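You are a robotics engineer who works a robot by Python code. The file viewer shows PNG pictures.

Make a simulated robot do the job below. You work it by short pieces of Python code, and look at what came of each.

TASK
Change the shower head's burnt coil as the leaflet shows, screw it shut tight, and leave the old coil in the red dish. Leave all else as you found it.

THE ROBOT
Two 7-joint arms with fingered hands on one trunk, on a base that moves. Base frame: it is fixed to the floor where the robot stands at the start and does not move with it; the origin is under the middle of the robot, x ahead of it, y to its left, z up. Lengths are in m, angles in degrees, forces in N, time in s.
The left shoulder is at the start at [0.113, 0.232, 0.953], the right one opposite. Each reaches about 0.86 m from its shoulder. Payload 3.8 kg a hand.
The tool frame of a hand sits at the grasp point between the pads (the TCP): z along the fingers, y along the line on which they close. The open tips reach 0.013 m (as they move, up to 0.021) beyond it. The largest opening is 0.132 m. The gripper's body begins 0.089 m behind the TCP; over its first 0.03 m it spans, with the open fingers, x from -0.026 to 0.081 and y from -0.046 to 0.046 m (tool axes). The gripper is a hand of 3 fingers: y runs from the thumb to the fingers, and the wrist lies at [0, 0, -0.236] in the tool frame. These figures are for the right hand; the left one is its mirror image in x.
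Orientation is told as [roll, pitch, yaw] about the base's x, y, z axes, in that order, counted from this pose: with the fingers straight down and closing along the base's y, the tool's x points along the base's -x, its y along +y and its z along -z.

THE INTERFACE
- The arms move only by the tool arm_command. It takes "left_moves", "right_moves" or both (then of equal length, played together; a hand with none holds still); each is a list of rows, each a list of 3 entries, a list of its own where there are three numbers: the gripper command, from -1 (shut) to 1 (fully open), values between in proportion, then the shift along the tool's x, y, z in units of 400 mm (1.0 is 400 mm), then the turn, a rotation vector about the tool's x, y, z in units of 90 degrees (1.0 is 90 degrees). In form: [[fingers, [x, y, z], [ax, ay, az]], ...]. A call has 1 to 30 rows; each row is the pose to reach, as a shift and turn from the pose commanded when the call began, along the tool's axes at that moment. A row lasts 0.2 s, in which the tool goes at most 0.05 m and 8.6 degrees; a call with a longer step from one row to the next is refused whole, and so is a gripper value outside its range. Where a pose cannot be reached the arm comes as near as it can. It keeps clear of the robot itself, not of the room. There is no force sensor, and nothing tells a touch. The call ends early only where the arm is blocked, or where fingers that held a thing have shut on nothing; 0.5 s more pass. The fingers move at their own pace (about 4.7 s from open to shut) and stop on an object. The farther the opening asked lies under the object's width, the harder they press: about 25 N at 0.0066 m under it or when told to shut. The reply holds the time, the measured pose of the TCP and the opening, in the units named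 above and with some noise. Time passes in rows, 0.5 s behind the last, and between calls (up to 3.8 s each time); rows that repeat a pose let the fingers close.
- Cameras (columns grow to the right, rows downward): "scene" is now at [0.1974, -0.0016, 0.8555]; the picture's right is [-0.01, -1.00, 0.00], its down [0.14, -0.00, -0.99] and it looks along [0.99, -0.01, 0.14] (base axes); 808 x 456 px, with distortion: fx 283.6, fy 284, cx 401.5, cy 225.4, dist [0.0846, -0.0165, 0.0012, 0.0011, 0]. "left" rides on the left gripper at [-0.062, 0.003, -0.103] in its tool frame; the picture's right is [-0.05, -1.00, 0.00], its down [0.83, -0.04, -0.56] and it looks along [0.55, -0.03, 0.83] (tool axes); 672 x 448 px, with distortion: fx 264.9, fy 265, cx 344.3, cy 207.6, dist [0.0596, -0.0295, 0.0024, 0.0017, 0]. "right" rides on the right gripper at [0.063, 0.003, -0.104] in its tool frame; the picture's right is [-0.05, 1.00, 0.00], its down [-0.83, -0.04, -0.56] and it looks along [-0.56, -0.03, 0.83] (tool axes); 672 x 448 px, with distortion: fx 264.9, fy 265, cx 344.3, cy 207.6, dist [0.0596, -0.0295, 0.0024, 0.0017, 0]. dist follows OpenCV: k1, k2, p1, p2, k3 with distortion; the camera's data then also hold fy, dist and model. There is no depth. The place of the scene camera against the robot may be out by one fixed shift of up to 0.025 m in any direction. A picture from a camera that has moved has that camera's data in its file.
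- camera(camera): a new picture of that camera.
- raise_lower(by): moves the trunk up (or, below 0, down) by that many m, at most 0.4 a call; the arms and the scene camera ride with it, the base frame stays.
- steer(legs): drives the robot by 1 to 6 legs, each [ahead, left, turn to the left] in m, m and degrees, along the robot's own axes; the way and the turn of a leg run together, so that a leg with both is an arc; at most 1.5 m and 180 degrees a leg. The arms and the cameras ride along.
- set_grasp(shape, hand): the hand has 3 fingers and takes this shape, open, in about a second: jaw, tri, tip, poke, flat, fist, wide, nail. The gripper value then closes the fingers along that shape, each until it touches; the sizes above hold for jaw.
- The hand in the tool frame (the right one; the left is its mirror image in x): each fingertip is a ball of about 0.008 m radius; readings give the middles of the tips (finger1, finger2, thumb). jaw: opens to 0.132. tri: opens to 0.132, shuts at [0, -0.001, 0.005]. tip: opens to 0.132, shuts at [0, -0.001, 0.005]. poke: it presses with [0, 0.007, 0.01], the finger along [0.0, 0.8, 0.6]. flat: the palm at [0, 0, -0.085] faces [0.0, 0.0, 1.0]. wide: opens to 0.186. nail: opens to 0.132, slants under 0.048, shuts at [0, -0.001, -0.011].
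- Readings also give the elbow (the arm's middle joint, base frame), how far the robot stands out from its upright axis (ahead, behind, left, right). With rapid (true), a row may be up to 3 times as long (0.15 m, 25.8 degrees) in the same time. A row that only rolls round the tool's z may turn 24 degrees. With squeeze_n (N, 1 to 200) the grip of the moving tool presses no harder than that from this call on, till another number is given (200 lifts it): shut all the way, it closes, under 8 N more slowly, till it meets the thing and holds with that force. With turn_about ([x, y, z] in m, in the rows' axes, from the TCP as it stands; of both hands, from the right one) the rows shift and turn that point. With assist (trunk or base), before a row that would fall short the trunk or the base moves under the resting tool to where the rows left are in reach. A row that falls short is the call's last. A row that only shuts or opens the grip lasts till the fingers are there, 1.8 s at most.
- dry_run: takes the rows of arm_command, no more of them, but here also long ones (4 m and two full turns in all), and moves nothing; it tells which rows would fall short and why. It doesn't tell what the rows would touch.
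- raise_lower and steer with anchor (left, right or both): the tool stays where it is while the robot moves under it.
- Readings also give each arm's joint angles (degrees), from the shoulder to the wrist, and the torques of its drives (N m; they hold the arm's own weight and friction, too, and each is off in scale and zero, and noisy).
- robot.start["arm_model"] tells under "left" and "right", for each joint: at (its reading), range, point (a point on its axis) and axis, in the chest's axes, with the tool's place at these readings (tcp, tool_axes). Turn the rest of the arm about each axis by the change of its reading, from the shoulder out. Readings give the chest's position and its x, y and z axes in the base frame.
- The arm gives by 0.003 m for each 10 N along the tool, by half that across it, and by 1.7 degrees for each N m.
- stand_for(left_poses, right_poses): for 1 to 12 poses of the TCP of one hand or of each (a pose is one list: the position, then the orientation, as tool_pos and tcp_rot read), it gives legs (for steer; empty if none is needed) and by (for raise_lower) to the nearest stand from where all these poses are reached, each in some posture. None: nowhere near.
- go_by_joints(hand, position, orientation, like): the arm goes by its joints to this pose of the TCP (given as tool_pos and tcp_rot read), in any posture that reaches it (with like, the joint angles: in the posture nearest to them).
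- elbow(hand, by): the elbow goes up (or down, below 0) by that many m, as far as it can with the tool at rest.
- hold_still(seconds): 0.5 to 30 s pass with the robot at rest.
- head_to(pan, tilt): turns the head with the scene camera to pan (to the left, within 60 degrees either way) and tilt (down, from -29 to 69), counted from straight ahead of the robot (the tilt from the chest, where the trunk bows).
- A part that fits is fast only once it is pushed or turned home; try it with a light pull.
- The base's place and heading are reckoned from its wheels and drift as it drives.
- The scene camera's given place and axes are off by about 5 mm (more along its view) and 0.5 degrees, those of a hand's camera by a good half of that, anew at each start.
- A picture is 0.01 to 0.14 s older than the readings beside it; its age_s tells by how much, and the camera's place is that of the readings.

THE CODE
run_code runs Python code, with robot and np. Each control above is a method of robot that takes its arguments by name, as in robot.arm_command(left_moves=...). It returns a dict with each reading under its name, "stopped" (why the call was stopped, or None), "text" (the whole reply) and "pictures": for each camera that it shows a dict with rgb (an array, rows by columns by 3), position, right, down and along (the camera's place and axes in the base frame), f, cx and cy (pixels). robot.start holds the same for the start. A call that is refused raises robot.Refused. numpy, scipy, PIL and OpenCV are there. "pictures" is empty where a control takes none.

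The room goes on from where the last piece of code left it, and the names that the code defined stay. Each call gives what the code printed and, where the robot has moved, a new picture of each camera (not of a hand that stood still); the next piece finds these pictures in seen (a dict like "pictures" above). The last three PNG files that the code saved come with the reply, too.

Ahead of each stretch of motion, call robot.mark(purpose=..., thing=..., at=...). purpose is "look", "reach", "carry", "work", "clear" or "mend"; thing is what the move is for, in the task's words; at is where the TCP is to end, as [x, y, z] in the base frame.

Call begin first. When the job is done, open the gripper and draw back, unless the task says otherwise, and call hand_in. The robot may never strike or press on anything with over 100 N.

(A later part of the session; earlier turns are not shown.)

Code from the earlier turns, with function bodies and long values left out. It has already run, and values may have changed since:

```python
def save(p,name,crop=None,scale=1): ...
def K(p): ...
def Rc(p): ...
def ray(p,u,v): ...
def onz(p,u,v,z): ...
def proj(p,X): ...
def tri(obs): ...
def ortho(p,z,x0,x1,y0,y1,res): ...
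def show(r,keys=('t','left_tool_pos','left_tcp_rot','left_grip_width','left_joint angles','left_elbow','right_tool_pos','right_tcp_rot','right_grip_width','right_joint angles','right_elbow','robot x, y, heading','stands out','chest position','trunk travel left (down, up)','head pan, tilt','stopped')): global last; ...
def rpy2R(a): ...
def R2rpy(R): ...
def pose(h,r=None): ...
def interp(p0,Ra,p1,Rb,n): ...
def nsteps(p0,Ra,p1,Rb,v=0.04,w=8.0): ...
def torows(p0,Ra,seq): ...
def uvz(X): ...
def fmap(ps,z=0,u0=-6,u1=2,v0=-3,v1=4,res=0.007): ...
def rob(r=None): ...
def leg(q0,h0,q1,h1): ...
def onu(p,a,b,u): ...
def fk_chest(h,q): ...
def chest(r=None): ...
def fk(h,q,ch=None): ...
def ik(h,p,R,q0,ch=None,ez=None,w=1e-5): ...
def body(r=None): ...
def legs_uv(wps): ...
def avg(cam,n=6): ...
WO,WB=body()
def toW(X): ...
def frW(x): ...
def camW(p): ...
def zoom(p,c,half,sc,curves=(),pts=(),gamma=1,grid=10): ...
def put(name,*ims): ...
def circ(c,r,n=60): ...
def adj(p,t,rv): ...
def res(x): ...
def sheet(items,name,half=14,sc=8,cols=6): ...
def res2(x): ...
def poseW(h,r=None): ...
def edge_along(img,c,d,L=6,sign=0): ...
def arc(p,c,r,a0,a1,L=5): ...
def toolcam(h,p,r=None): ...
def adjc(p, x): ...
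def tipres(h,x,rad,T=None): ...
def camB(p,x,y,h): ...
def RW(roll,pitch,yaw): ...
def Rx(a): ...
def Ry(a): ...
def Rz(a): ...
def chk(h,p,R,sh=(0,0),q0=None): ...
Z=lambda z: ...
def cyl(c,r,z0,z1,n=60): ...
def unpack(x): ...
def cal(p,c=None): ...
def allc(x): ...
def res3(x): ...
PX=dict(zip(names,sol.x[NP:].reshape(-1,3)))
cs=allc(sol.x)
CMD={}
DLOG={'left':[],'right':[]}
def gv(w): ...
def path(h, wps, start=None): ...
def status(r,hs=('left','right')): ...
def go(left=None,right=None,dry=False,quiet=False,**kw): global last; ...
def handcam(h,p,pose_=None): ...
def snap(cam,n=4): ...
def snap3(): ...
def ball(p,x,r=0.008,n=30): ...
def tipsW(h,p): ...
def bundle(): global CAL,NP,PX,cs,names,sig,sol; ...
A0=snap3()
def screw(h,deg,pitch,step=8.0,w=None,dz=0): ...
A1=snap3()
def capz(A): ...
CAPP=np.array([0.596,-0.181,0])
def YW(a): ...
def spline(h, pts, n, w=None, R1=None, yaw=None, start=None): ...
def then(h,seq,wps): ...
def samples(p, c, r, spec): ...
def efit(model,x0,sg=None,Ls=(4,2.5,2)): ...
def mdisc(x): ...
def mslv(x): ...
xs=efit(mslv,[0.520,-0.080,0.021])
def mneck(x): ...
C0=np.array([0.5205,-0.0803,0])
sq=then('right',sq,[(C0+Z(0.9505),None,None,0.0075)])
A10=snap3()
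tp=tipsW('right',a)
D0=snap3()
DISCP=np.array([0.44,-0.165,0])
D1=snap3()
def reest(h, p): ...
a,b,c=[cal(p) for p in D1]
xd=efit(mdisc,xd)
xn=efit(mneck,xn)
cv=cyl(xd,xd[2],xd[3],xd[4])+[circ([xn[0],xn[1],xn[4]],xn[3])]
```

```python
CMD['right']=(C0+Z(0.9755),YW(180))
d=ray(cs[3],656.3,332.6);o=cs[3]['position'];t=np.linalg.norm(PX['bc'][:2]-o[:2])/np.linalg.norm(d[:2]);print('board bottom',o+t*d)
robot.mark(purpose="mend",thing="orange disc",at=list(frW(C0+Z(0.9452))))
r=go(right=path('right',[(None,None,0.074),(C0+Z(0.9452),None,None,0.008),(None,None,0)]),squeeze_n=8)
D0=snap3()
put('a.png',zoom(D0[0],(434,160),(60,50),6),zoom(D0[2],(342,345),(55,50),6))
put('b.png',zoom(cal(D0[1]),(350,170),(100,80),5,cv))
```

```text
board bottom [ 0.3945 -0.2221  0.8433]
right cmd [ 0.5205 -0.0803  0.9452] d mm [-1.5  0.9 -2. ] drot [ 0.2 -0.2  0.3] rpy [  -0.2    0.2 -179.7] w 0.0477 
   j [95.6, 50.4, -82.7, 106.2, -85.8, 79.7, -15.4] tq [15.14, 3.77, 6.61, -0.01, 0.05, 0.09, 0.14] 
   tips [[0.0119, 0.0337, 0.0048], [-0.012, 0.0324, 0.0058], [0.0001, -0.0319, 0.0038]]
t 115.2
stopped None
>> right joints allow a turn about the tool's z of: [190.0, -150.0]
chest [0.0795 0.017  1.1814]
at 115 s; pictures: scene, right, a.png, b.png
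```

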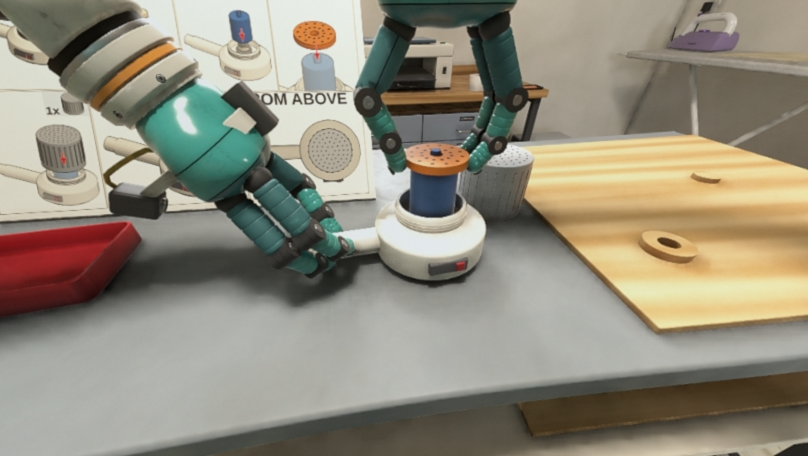

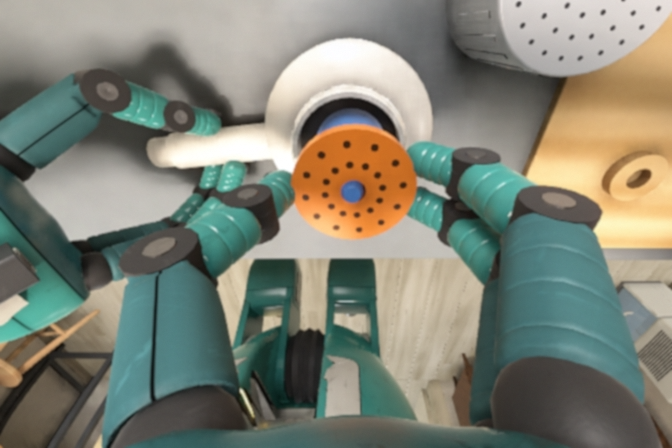

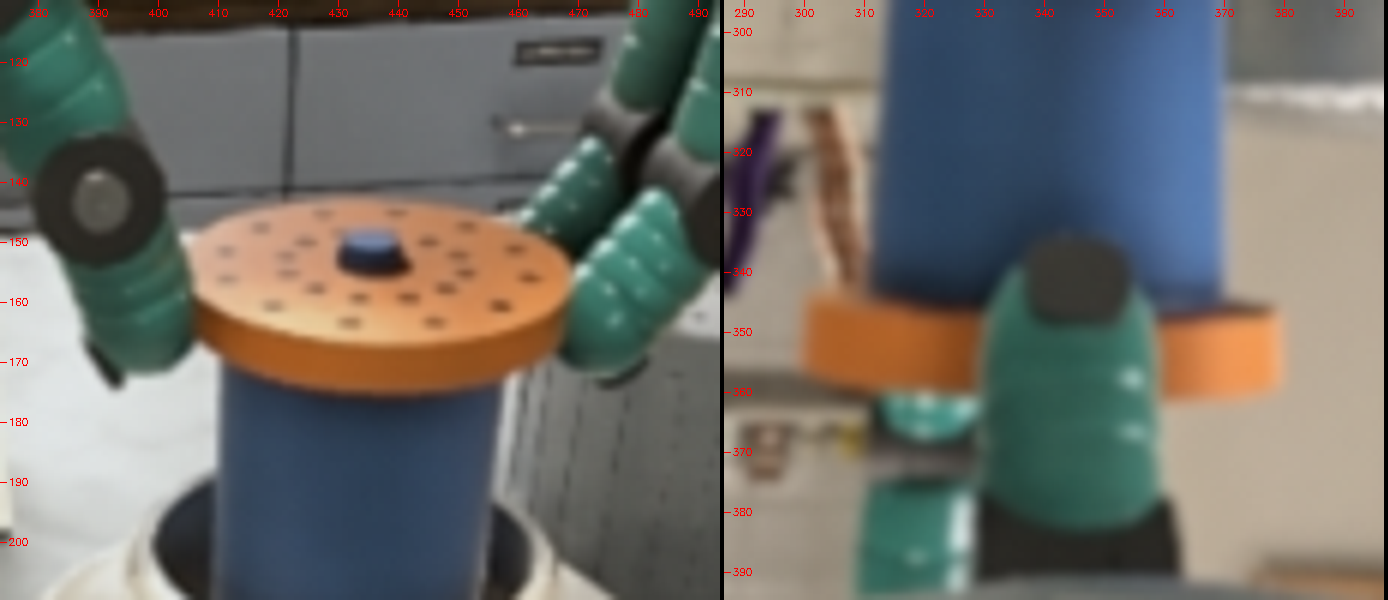

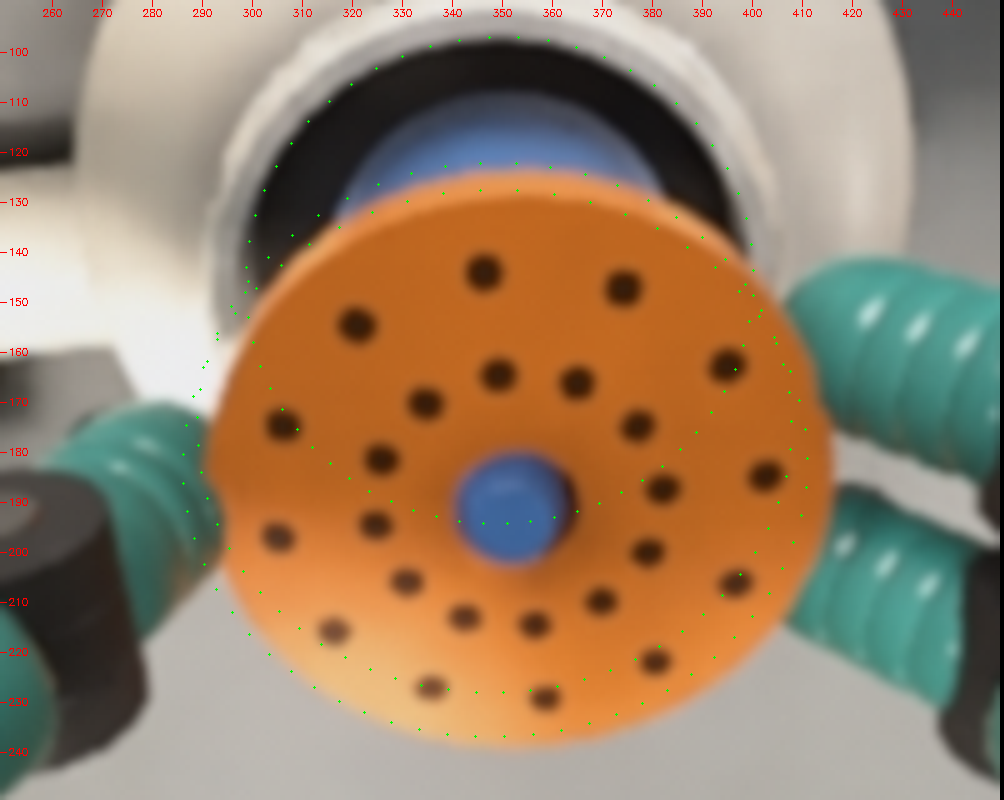

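```python
DISCP=np.array([0.3946,-0.2221,0])+Rz(-2)@np.array([0.0115,-0.0115,0])
robot.mark(purpose="carry",thing="orange disc",at=list(frW(DISCP+Z(0.858))))
Y=lambda y:np.array([0,y,0]);X_=lambda x:np.array([x,0,0])
r=go(right=path('right',[(C0+Y(0.0014)+Z(0.946),None,None),(C0+Y(0.0014)+Z(0.958),None,None,0.004),(C0+Y(0.0014)+Z(0.975),None,None,0.009)]))
D1=snap3()
put('a.png',zoom(D0[0],(434,160),(70,70),5),zoom(D1[0],(434,160),(70,70),5))
put('b.png',zoom(D0[1],(350,170),(100,80),4),zoom(D1[1],(350,170),(100,80),4))
```

```text
right cmd [ 0.5205 -0.0789  0.975 ] d mm [-1.6  0.4 -0.3] drot [ 0.3 -0.2  0.3] rpy [  -0.3    0.2 -179.7] w 0.0477 
   j [98.1, 51.3, -80.7, 106.1, -82.7, 82.4, -15.8] tq [15.25, 4.6, 7.13, -0.39, 0.1, 0.25, 0.1] 
   tips [[0.0121, 0.0318, 0.0049], [-0.012, 0.0324, 0.0058], [0.0001, -0.0319, 0.0038]]
t 116.8
stopped None
>> right joints allow a turn about the tool's z of: [190.0, -150.0]
chest [0.0795 0.017  1.1814]
at 117 s; pictures: scene, right, a.png, b.png
```

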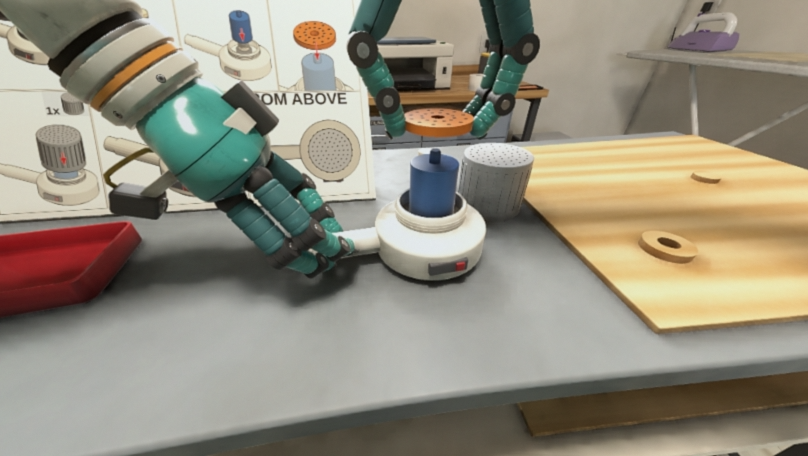

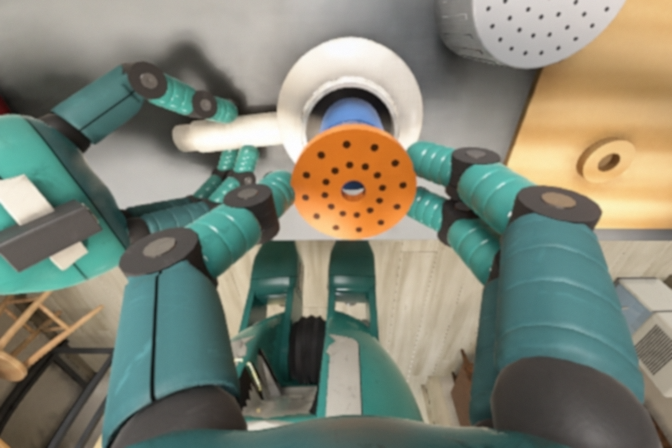

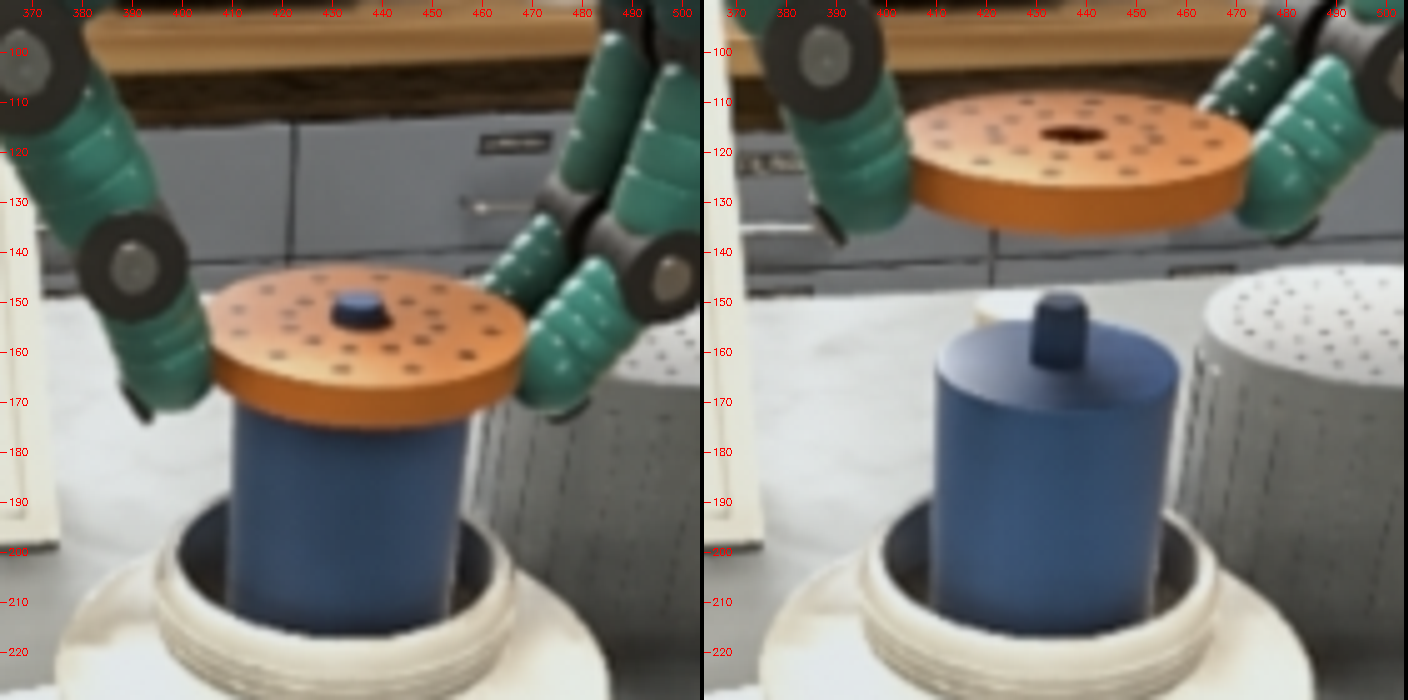

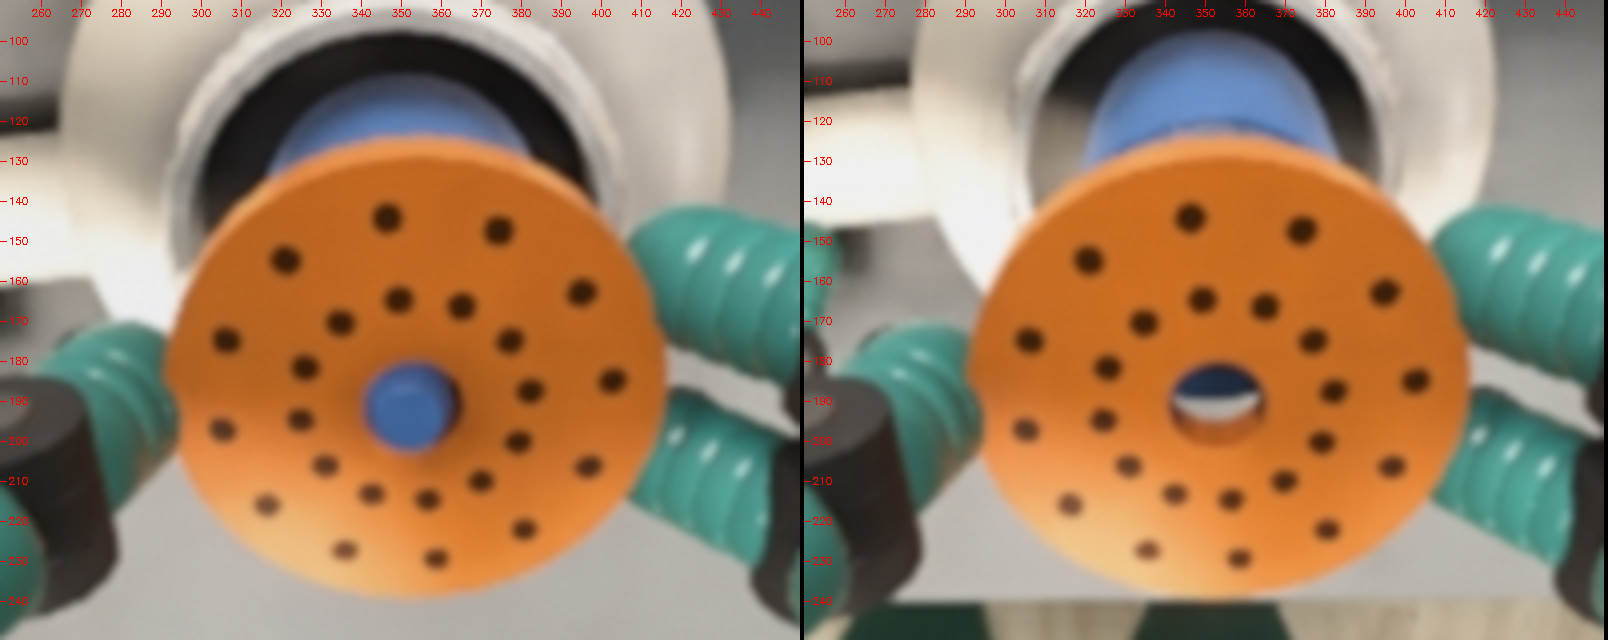

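```python
sq=spline('right',[DISCP+Z(0.99),DISCP+Z(0.95),DISCP+Z(0.864)],11,yaw=-57)
go(right=sq,dry=True)
r=go(right=sq)
D2=snap3()
a,b,c=[cal(p) for p in D2]
tp=tipsW('right',a)
cv=cyl(DISCP,0.028,0.857,0.865)
put('a.png',zoom(a,(665,290),(110,75),6,cv+[ball(a,x) for x in tp],[PX['bc']]))
put('b.png',zoom(b,(350,170),(130,110),4,cv,[PX['bc']+t*(PX['bf']-PX['bc']) for t in np.linspace(0,0.25,10)]))
```

```text
11 ['every row is in reach', 'right fingertips at the last pose, as now bent (base frame): [[-4.001, -0.677, 0.858], [-4.014, -0.697, 0.858], [-4.059, -0.65, 0.859]]']
right cmd [ 0.4057 -0.234   0.864 ] d mm [ 1.3 -0.6 -0.6] drot [0.3 0.1 0.3] rpy [ -0.1  -0.3 123.3] w 0.0476 
   j [79.7, 79.2, -89.7, 133.3, -101.9, 67.9, 39.7] tq [9.86, 4.34, 5.13, 1.77, -0.07, 0.19, 0.18] 
   tips [[0.0121, 0.0318, 0.0049], [-0.012, 0.0324, 0.0058], [0.0001, -0.0319, 0.0038]]
t 119.4
stopped None
>> right joints allow a turn about the tool's z of: [130.0, -210.0]
chest [0.0794 0.0169 1.1816]
at 119 s; pictures: scene, right, a.png, b.png
```

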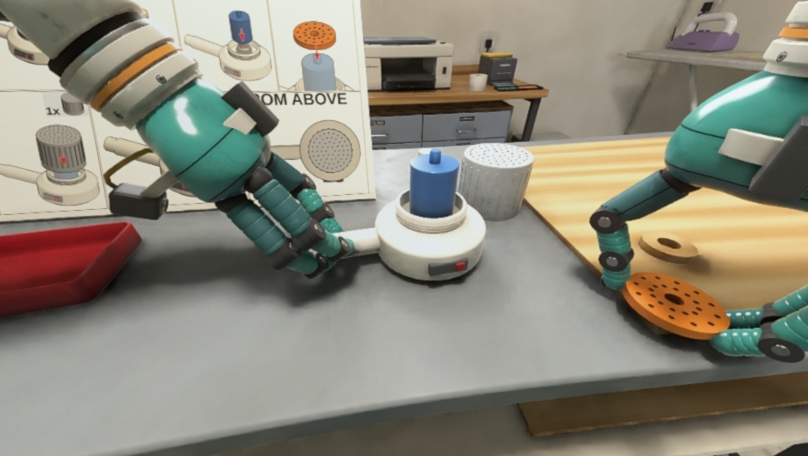

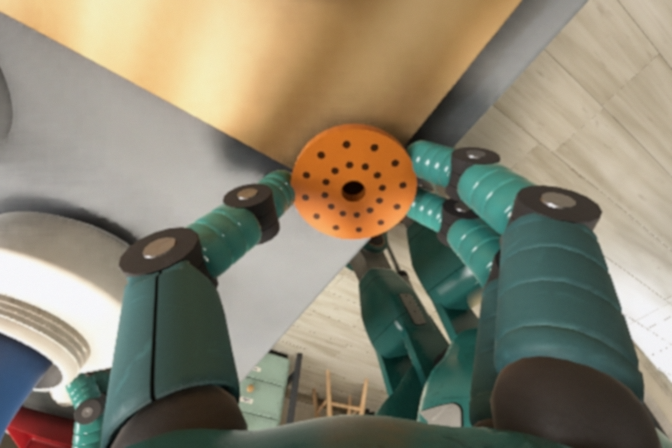

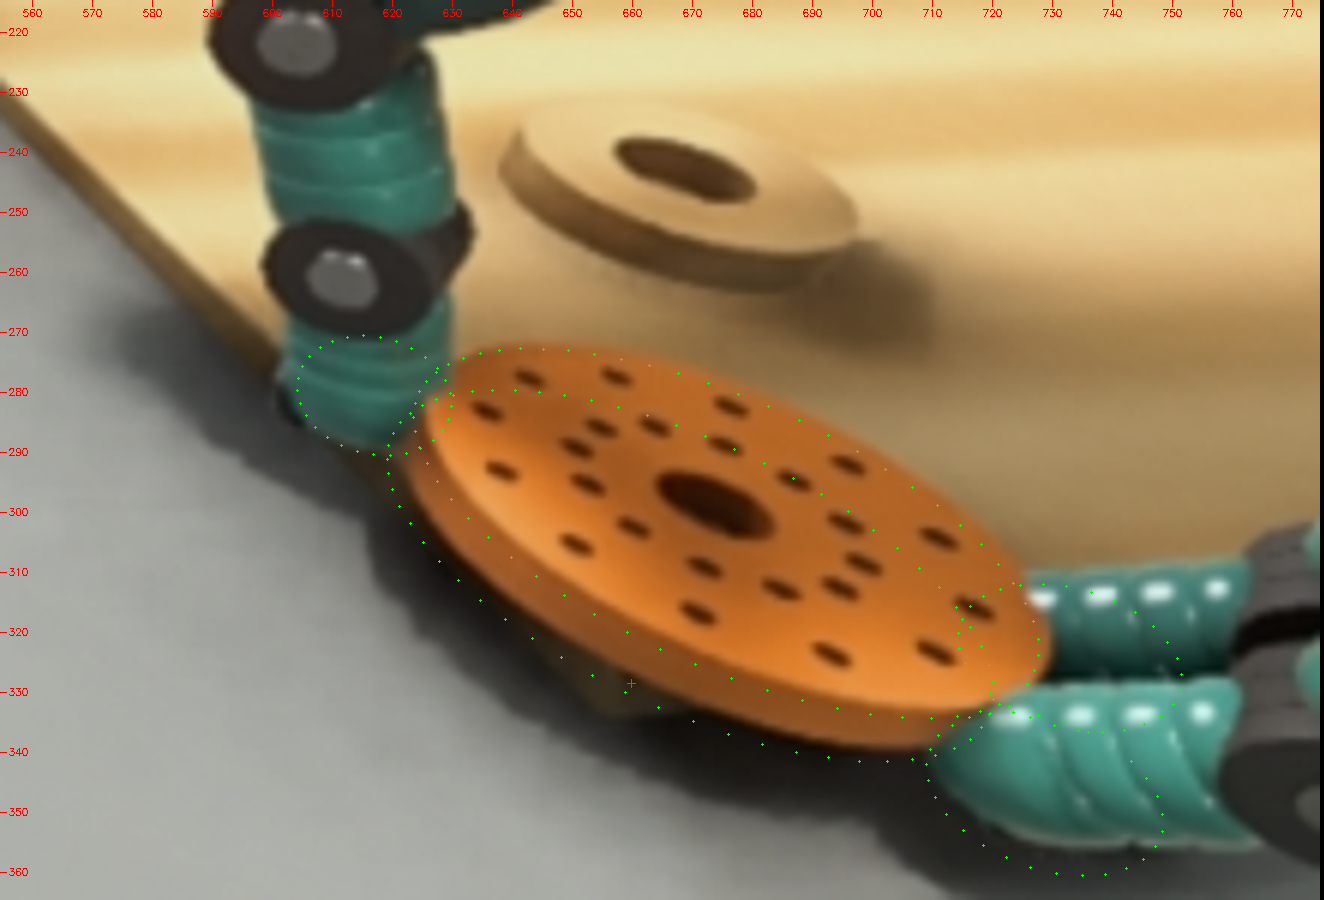

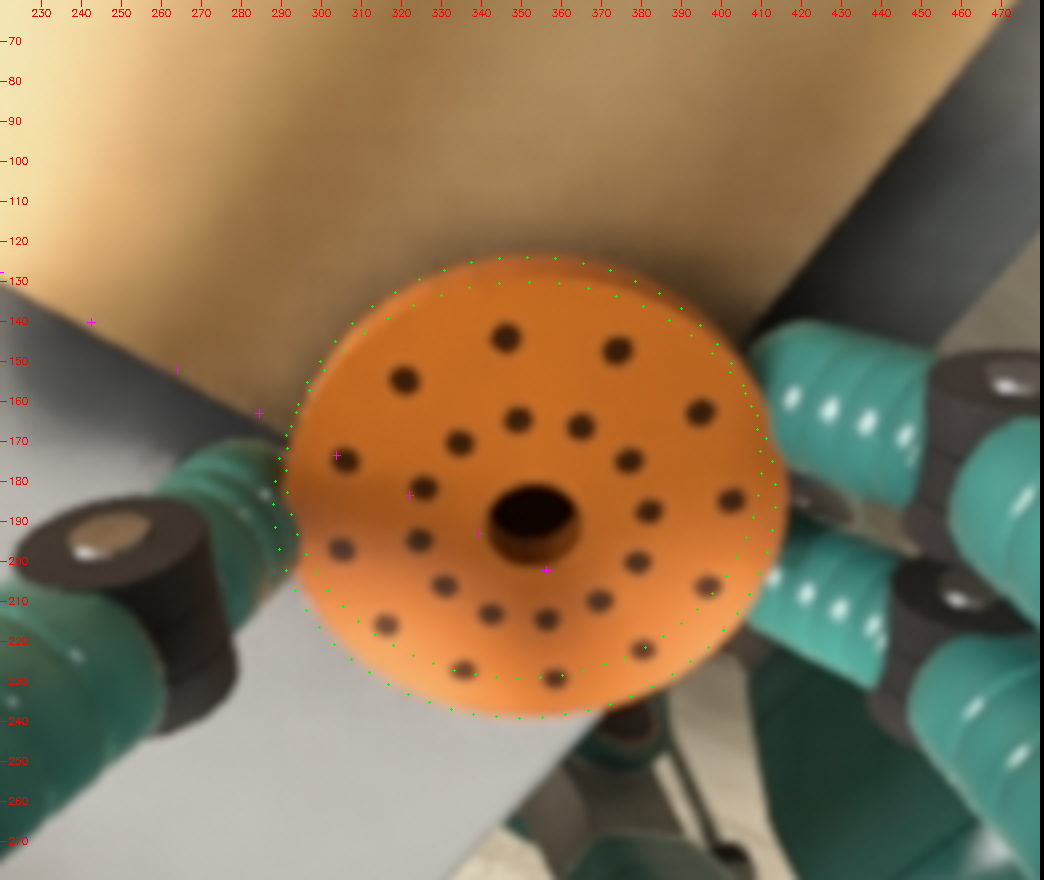

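```python
r=go(right=path('right',[(DISCP+Z(0.8558),None,None,0.003)]))
D3=snap3()
r=go(right=path('right',[(None,None,0.070)]))
D4=snap3()
put('a.png',zoom(D3[0],(675,305),(90,60),4),zoom(D4[0],(675,305),(90,60),4))
put('b.png',zoom(D3[1],(350,170),(100,80),4),zoom(D4[1],(350,170),(100,80),4))
```

```text
right cmd [ 0.4057 -0.234   0.8558] d mm [ 1.4  0.3 -1.4] drot [ 0.1 -0.5  0.3] rpy [ -0.5   0.2 123.3] w 0.0477 
   j [78.6, 78.5, -90.1, 133.3, -104.1, 67.4, 40.7] tq [9.39, 4.45, 4.36, 1.19, -0.09, 0.36, 0.19] 
   tips [[0.0121, 0.0318, 0.0049], [-0.012, 0.0324, 0.0058], [0.0001, -0.0319, 0.0038]]
t 120.3
stopped None
>> right joints allow a turn about the tool's z of: [130.0, -210.0]
chest [0.0791 0.0171 1.1816]
right cmd [ 0.4057 -0.234   0.8558] d mm [ 1.6 -0.1 -1.9] drot [ 0.2 -0.5  0.3] rpy [ -0.5   0.1 123.3] w 0.0713 
   j [78.5, 78.5, -90.1, 133.2, -104.1, 67.4, 40.7] tq [9.96, 4.79, 4.51, 1.58, -0.01, 0.14, 0.11] 
   tips [[0.0123, 0.0431, 0.0049], [-0.012, 0.0437, 0.0056], [0.0003, -0.0442, 0.0043]]
t 121.7
stopped None
>> right joints allow a turn about the tool's z of: [130.0, -210.0]
chest [0.0793 0.0169 1.1816]
at 122 s; pictures: scene, right, a.png, b.png
```

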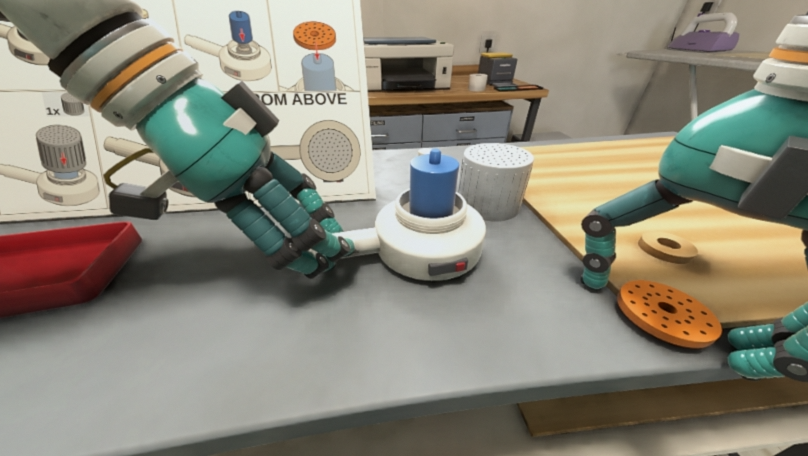

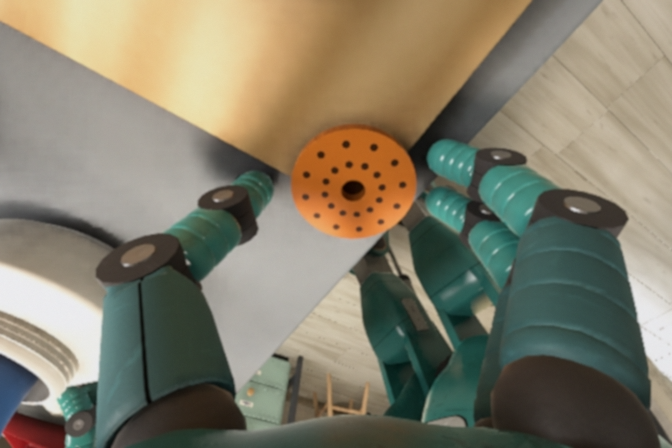

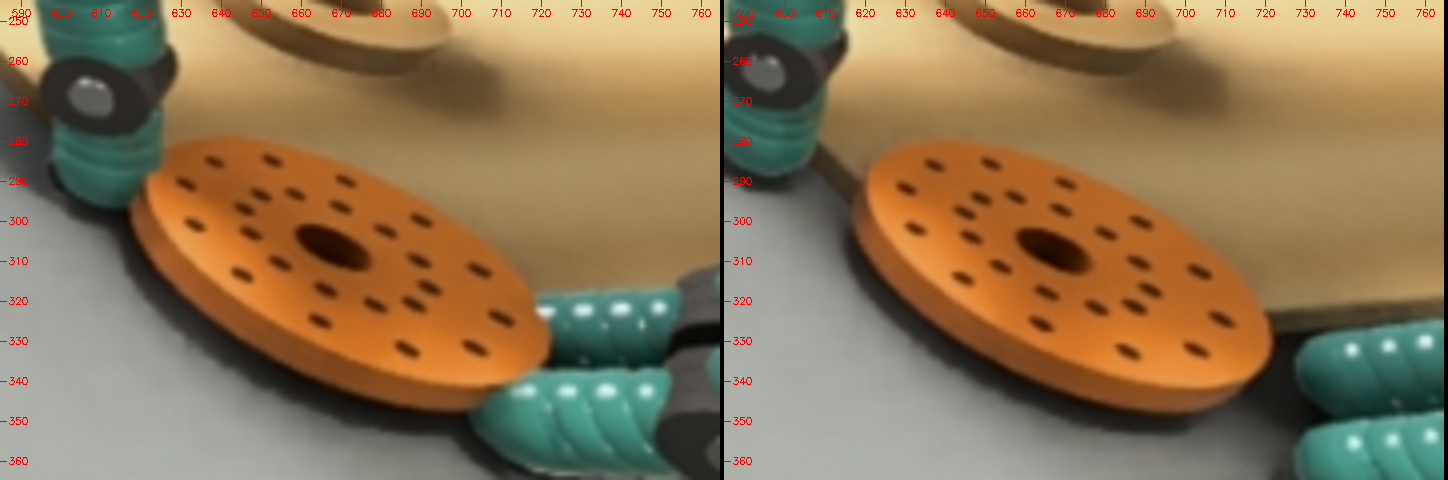

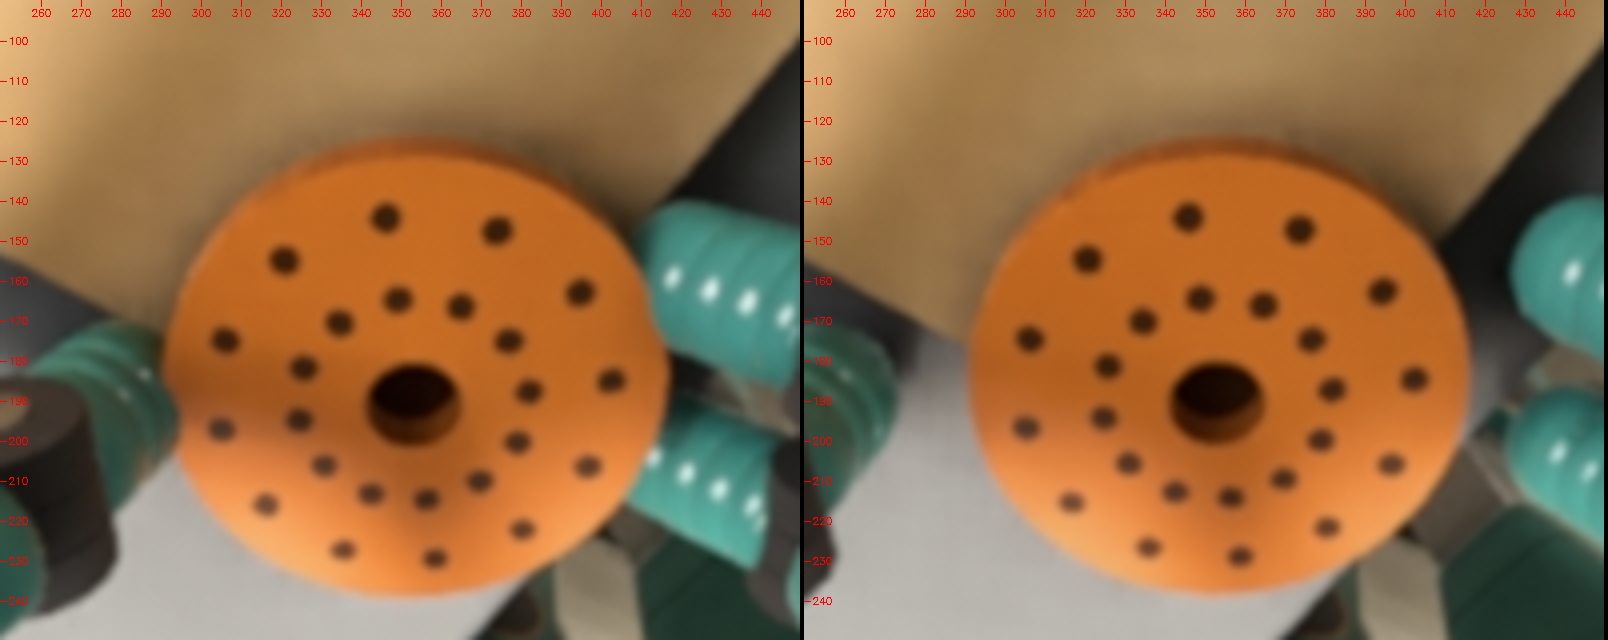

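```python
a,b,c=[cal(p) for p in D4]
xs=efit(mslv,xs);xn=efit(mneck,xn)
PS=np.array([xs[0],xs[1]+0.001,0])
robot.mark(purpose="reach",thing="blue sleeve",at=list(frW(PS+Z(0.931))))
sq=path('right',[(DISCP+Z(0.882),None,None,0.013)])
sq+=spline('right',[DISCP+Z(1.0),PS+Z(1.05),PS+Z(0.965)],11,w=0.062,yaw=57,start=sq[-1][:2])
sq=then('right',sq,[(PS+Z(0.931),None,None,0.0115),(None,None,0)])
print(np.array([p for p,_,_ in sq]))
r=go(right=sq,squeeze_n=12)
E0=snap3()
put('a.png',zoom(E0[0],(434,180),(60,60),6),zoom(E0[2],(342,325),(60,60),6))
```

```text
fit [ 0.52   -0.081   0.0212] med px 0.11165673041068871
fit [ 0.5205 -0.0802  0.0351  0.03    0.8999] med px 0.06957286546761385
[[ 0.4057 -0.234   0.8645]
 [ 0.4057 -0.234   0.8733]
 [ 0.4057 -0.234   0.882 ]
 [ 0.4064 -0.233   0.8981]
 [ 0.4097 -0.2286  0.9192]
 [ 0.4169 -0.2189  0.9425]
 [ 0.4283 -0.2035  0.9649]
 [ 0.4432 -0.1835  0.9839]
 [ 0.4603 -0.1604  0.9981]
 [ 0.4784 -0.1361  1.0062]
 [ 0.4959 -0.1124  1.0067]
 [ 0.5105 -0.0927  0.9978]
 [ 0.5184 -0.0821  0.9808]
 [ 0.52   -0.08    0.965 ]
 [ 0.52   -0.08    0.9537]
 [ 0.52   -0.08    0.9423]
 [ 0.52   -0.08    0.931 ]
 [ 0.52   -0.08    0.931 ]]
right cmd [ 0.52  -0.08   0.931] d mm [-0.8  0.9  1. ] drot [ 0.  -0.4  0.3] rpy [   0.     0.4 -179.7] w 0.0352 
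   j [94.2, 49.7, -82.9, 105.9, -87.6, 79.2, -15.2] tq [14.66, 3.85, 6.43, 0.44, 0.08, 0.18, 0.17] 
   tips [[0.0116, 0.025, 0.005], [-0.0119, 0.0272, 0.0047], [0.0004, -0.0259, 0.0037]]
t 127.2
stopped None
>> right joints allow a turn about the tool's z of: [190.0, -150.0]
chest [0.0796 0.0169 1.1813]
at 127 s; pictures: scene, right, a.png
```

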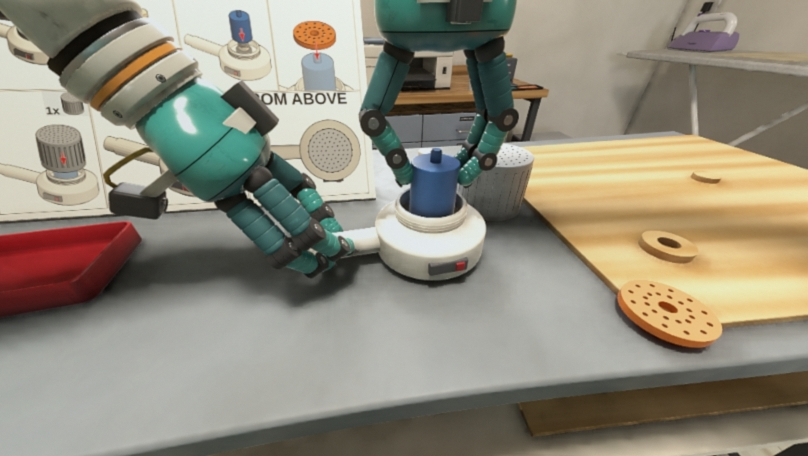

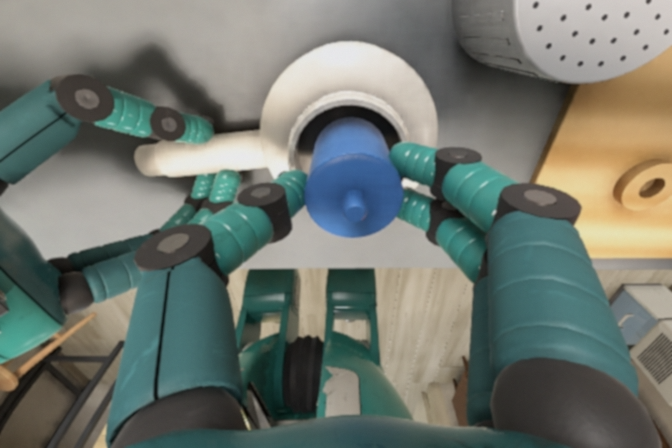

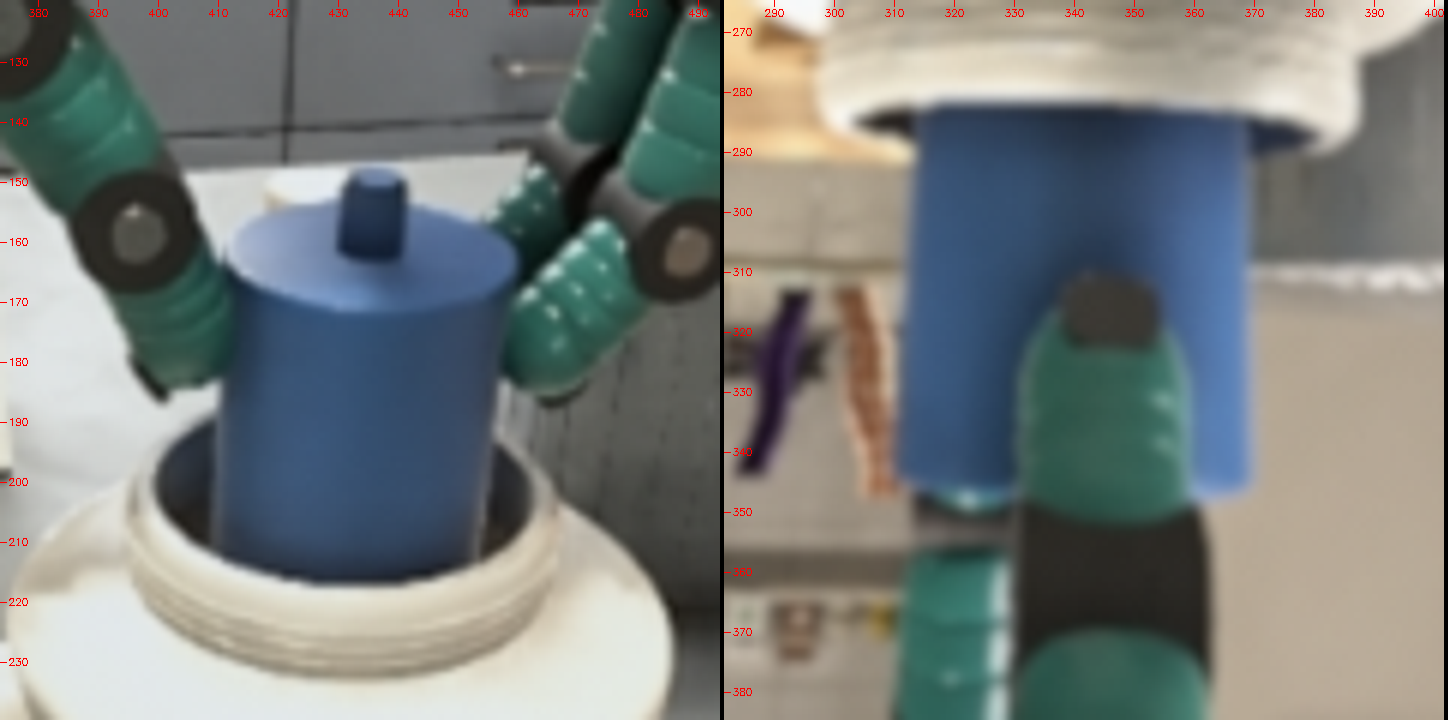

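```python
SLVP=np.array([0.49,-0.185,0])
robot.mark(purpose="carry",thing="blue sleeve",at=list(frW(SLVP+Z(0.888))))
PS2=PS+[0.0006,0.001,0]
r=go(right=path('right',[(PS2+Z(0.933),None,None),(PS2+Z(0.945),None,None,0.006),(PS2+Z(0.995),None,None,0.0125)]))
E1=snap3()
put('a.png',zoom(E1[0],(434,150),(55,90),7),zoom(E1[2],(342,325),(60,70),7))
```

```text
right cmd [ 0.5206 -0.079   0.995 ] d mm [-2.3  0.3 -0.7] drot [ 0.  -0.4  0.3] rpy [   0.     0.4 -179.7] w 0.0351 
   j [99.3, 51.9, -78.8, 106.2, -81.2, 84.8, -15.7] tq [15.08, 3.8, 6.64, -0.85, 0.12, 0.23, 0.11] 
   tips [[0.0116, 0.025, 0.005], [-0.0116, 0.027, 0.005], [0.0004, -0.0259, 0.0037]]
t 129.1
stopped None
>> right joints allow a turn about the tool's z of: [190.0, -150.0]
chest [0.0795 0.017  1.1814]
at 129 s; pictures: scene, right, a.png
```

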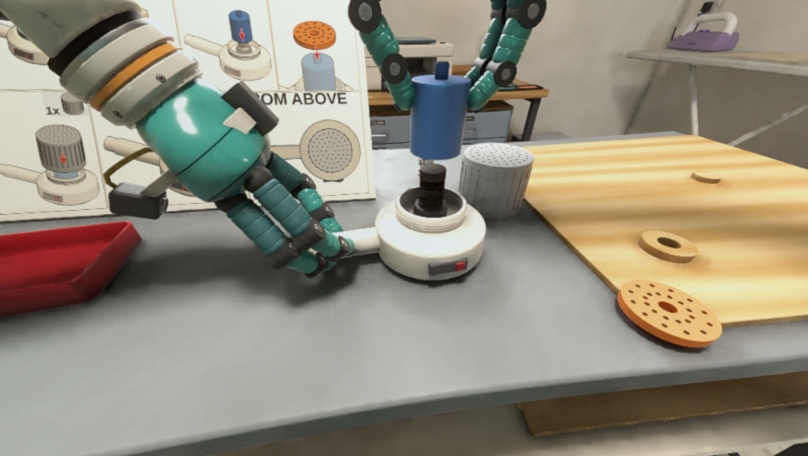

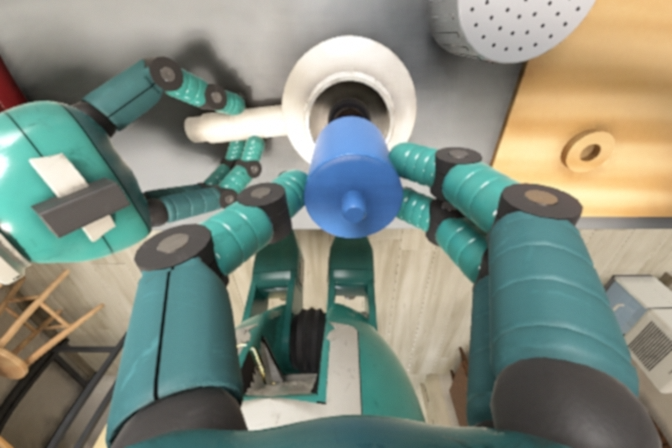

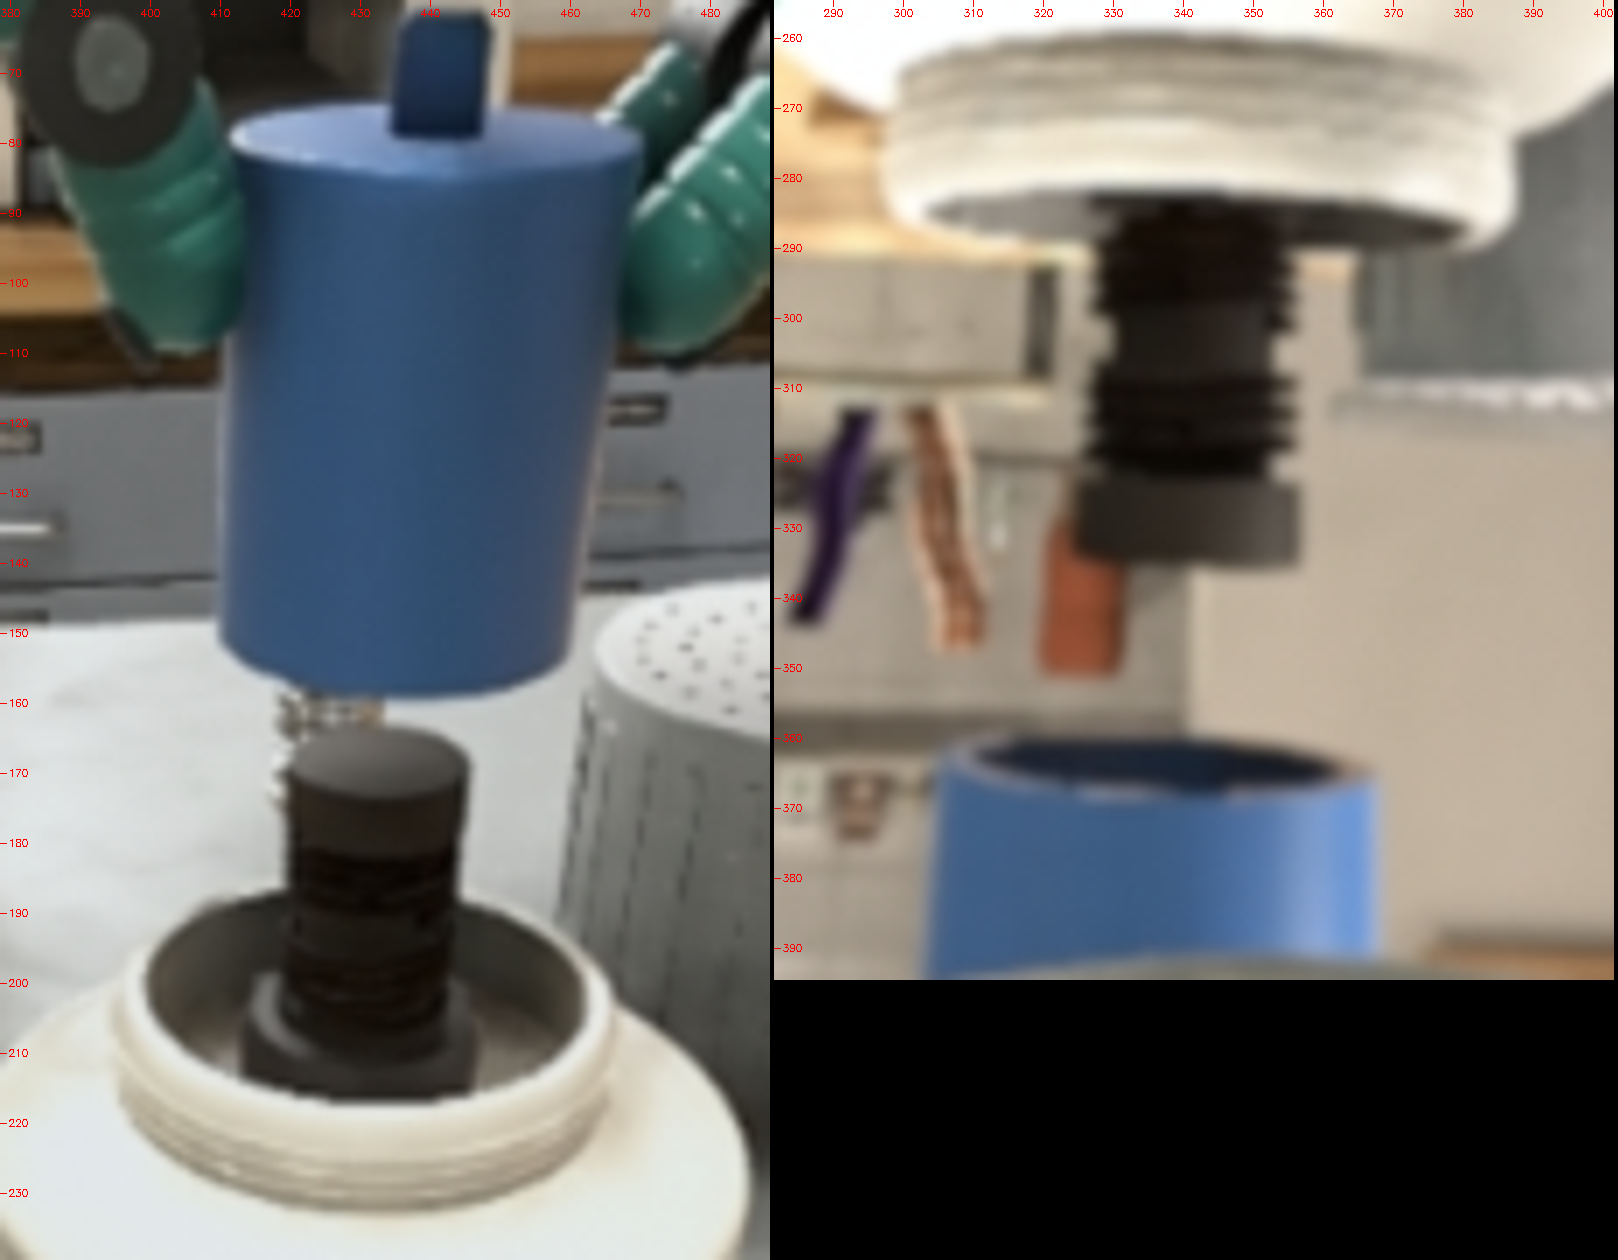

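```python
a,b,c=[cal(p) for p in E1]
def mslv2(x): return [(a,x,x[2],('side',x[3]+.003,x[3]+0.03,s_)) for s_ in(1,-1)]+[(c,x,x[2],('side',x[3]+.002,x[3]+0.012,s_)) for s_ in(1,-1)]+[(a,x,x[2],('arc',x[3],-70,70)),(c,x,x[2],('arc',x[3],110,250)),(a,x,x[2],('arc',x[4],-60,60))]
x2=efit(mslv2,[0.518,-0.080,0.021,0.949,1.002])
def mcoil(x): return [(p,x,x[2],('side',x[3]-.006,x[3]-0.002,s_)) for p in(a,c) for s_ in(1,-1)]+[(a,x,x[2],('arc',x[3],-170,170)),(c,x,x[2],('arc',x[3],-60,60))]
xo=efit(mcoil,[0.5205,-0.080,0.0115,0.931]);xn=efit(mneck,xn)
cv=cyl(x2,x2[2],x2[3],x2[4])+cyl(x2,0.018,x2[3],x2[3])+cyl(xo,xo[2],xo[3],xo[3]-0.008,30)+cyl(xn,0.0155,0.896,0.885,40)
put('a.png',zoom(a,(434,185),(40,45),10,cv,gamma=0.55),zoom(c,(342,325),(45,50),9,cv,gamma=0.55))
for t,d in DLOG['right'][-16:]: print(t,(d*1000).round(1))
print([ (p[1]['dgiven']*1000).round(1) for p in (D0,D1,D2,D3,D4,E0,E1)],[p[1]['drot'].round(2) for p in (D0,D1,D2,D3,D4,E0,E1)])
put('b.png',zoom(A1[1],(70,22),(60,22),8),zoom(A0[1],(290,285),(30,35),8))
```

```text
fit [ 0.5182 -0.0804  0.0212  0.9502  1.0027] med px 0.12900445473379119
fit [ 0.5203 -0.08    0.0118  0.9325] med px 0.2767181069225428
fit [ 0.5204 -0.0802  0.0352  0.03    0.8999] med px 0.08165646929769098
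93.0 [-0.6  1.3 -0.2]
95.8 [-0.3  0.5 -0.7]
98.4 [-0.7 -0.4  0.5]
100.3 [-0.6  0.9 -2.1]
103.2 [-1.2 -0.2  1.2]
104.7 [-1.9  0.1  1.1]
107.7 [ 0.1  1.3 -0.9]
109.5 [-0.1  1.2  1.2]
110.8 [0. 0. 0.]
115.2 [-1.5  0.9 -2. ]
116.8 [-1.6  0.4 -0.3]
119.4 [ 1.3 -0.6 -0.6]
120.3 [ 1.4  0.3 -1.4]
121.7 [ 1.6 -0.1 -1.9]
127.2 [-0.8  0.9  1. ]
129.1 [-2.3  0.3 -0.7]
[array([-1.9,  0.8,  0.7]), array([-0.7,  0.6,  0.9]), array([ 1.7, -0.9, -1. ]), array([0.1, 0.6, 0.8]), array([0.3, 0.1, 0.3]), array([0.4, 0.8, 1.6]), array([-3.1,  1.3,  1.2])] [array([ 0.22, -0.37,  0.17]), array([ 0.26, -0.29,  0.24]), array([0.15, 0.01, 0.21]), array([ 0.14, -0.56,  0.22]), array([ 0.11, -0.51,  0.15]), array([-0.03, -0.45,  0.29]), array([-0.1 , -0.62,  0.2 ])]
at 129 s; pictures: a.png, b.png
```

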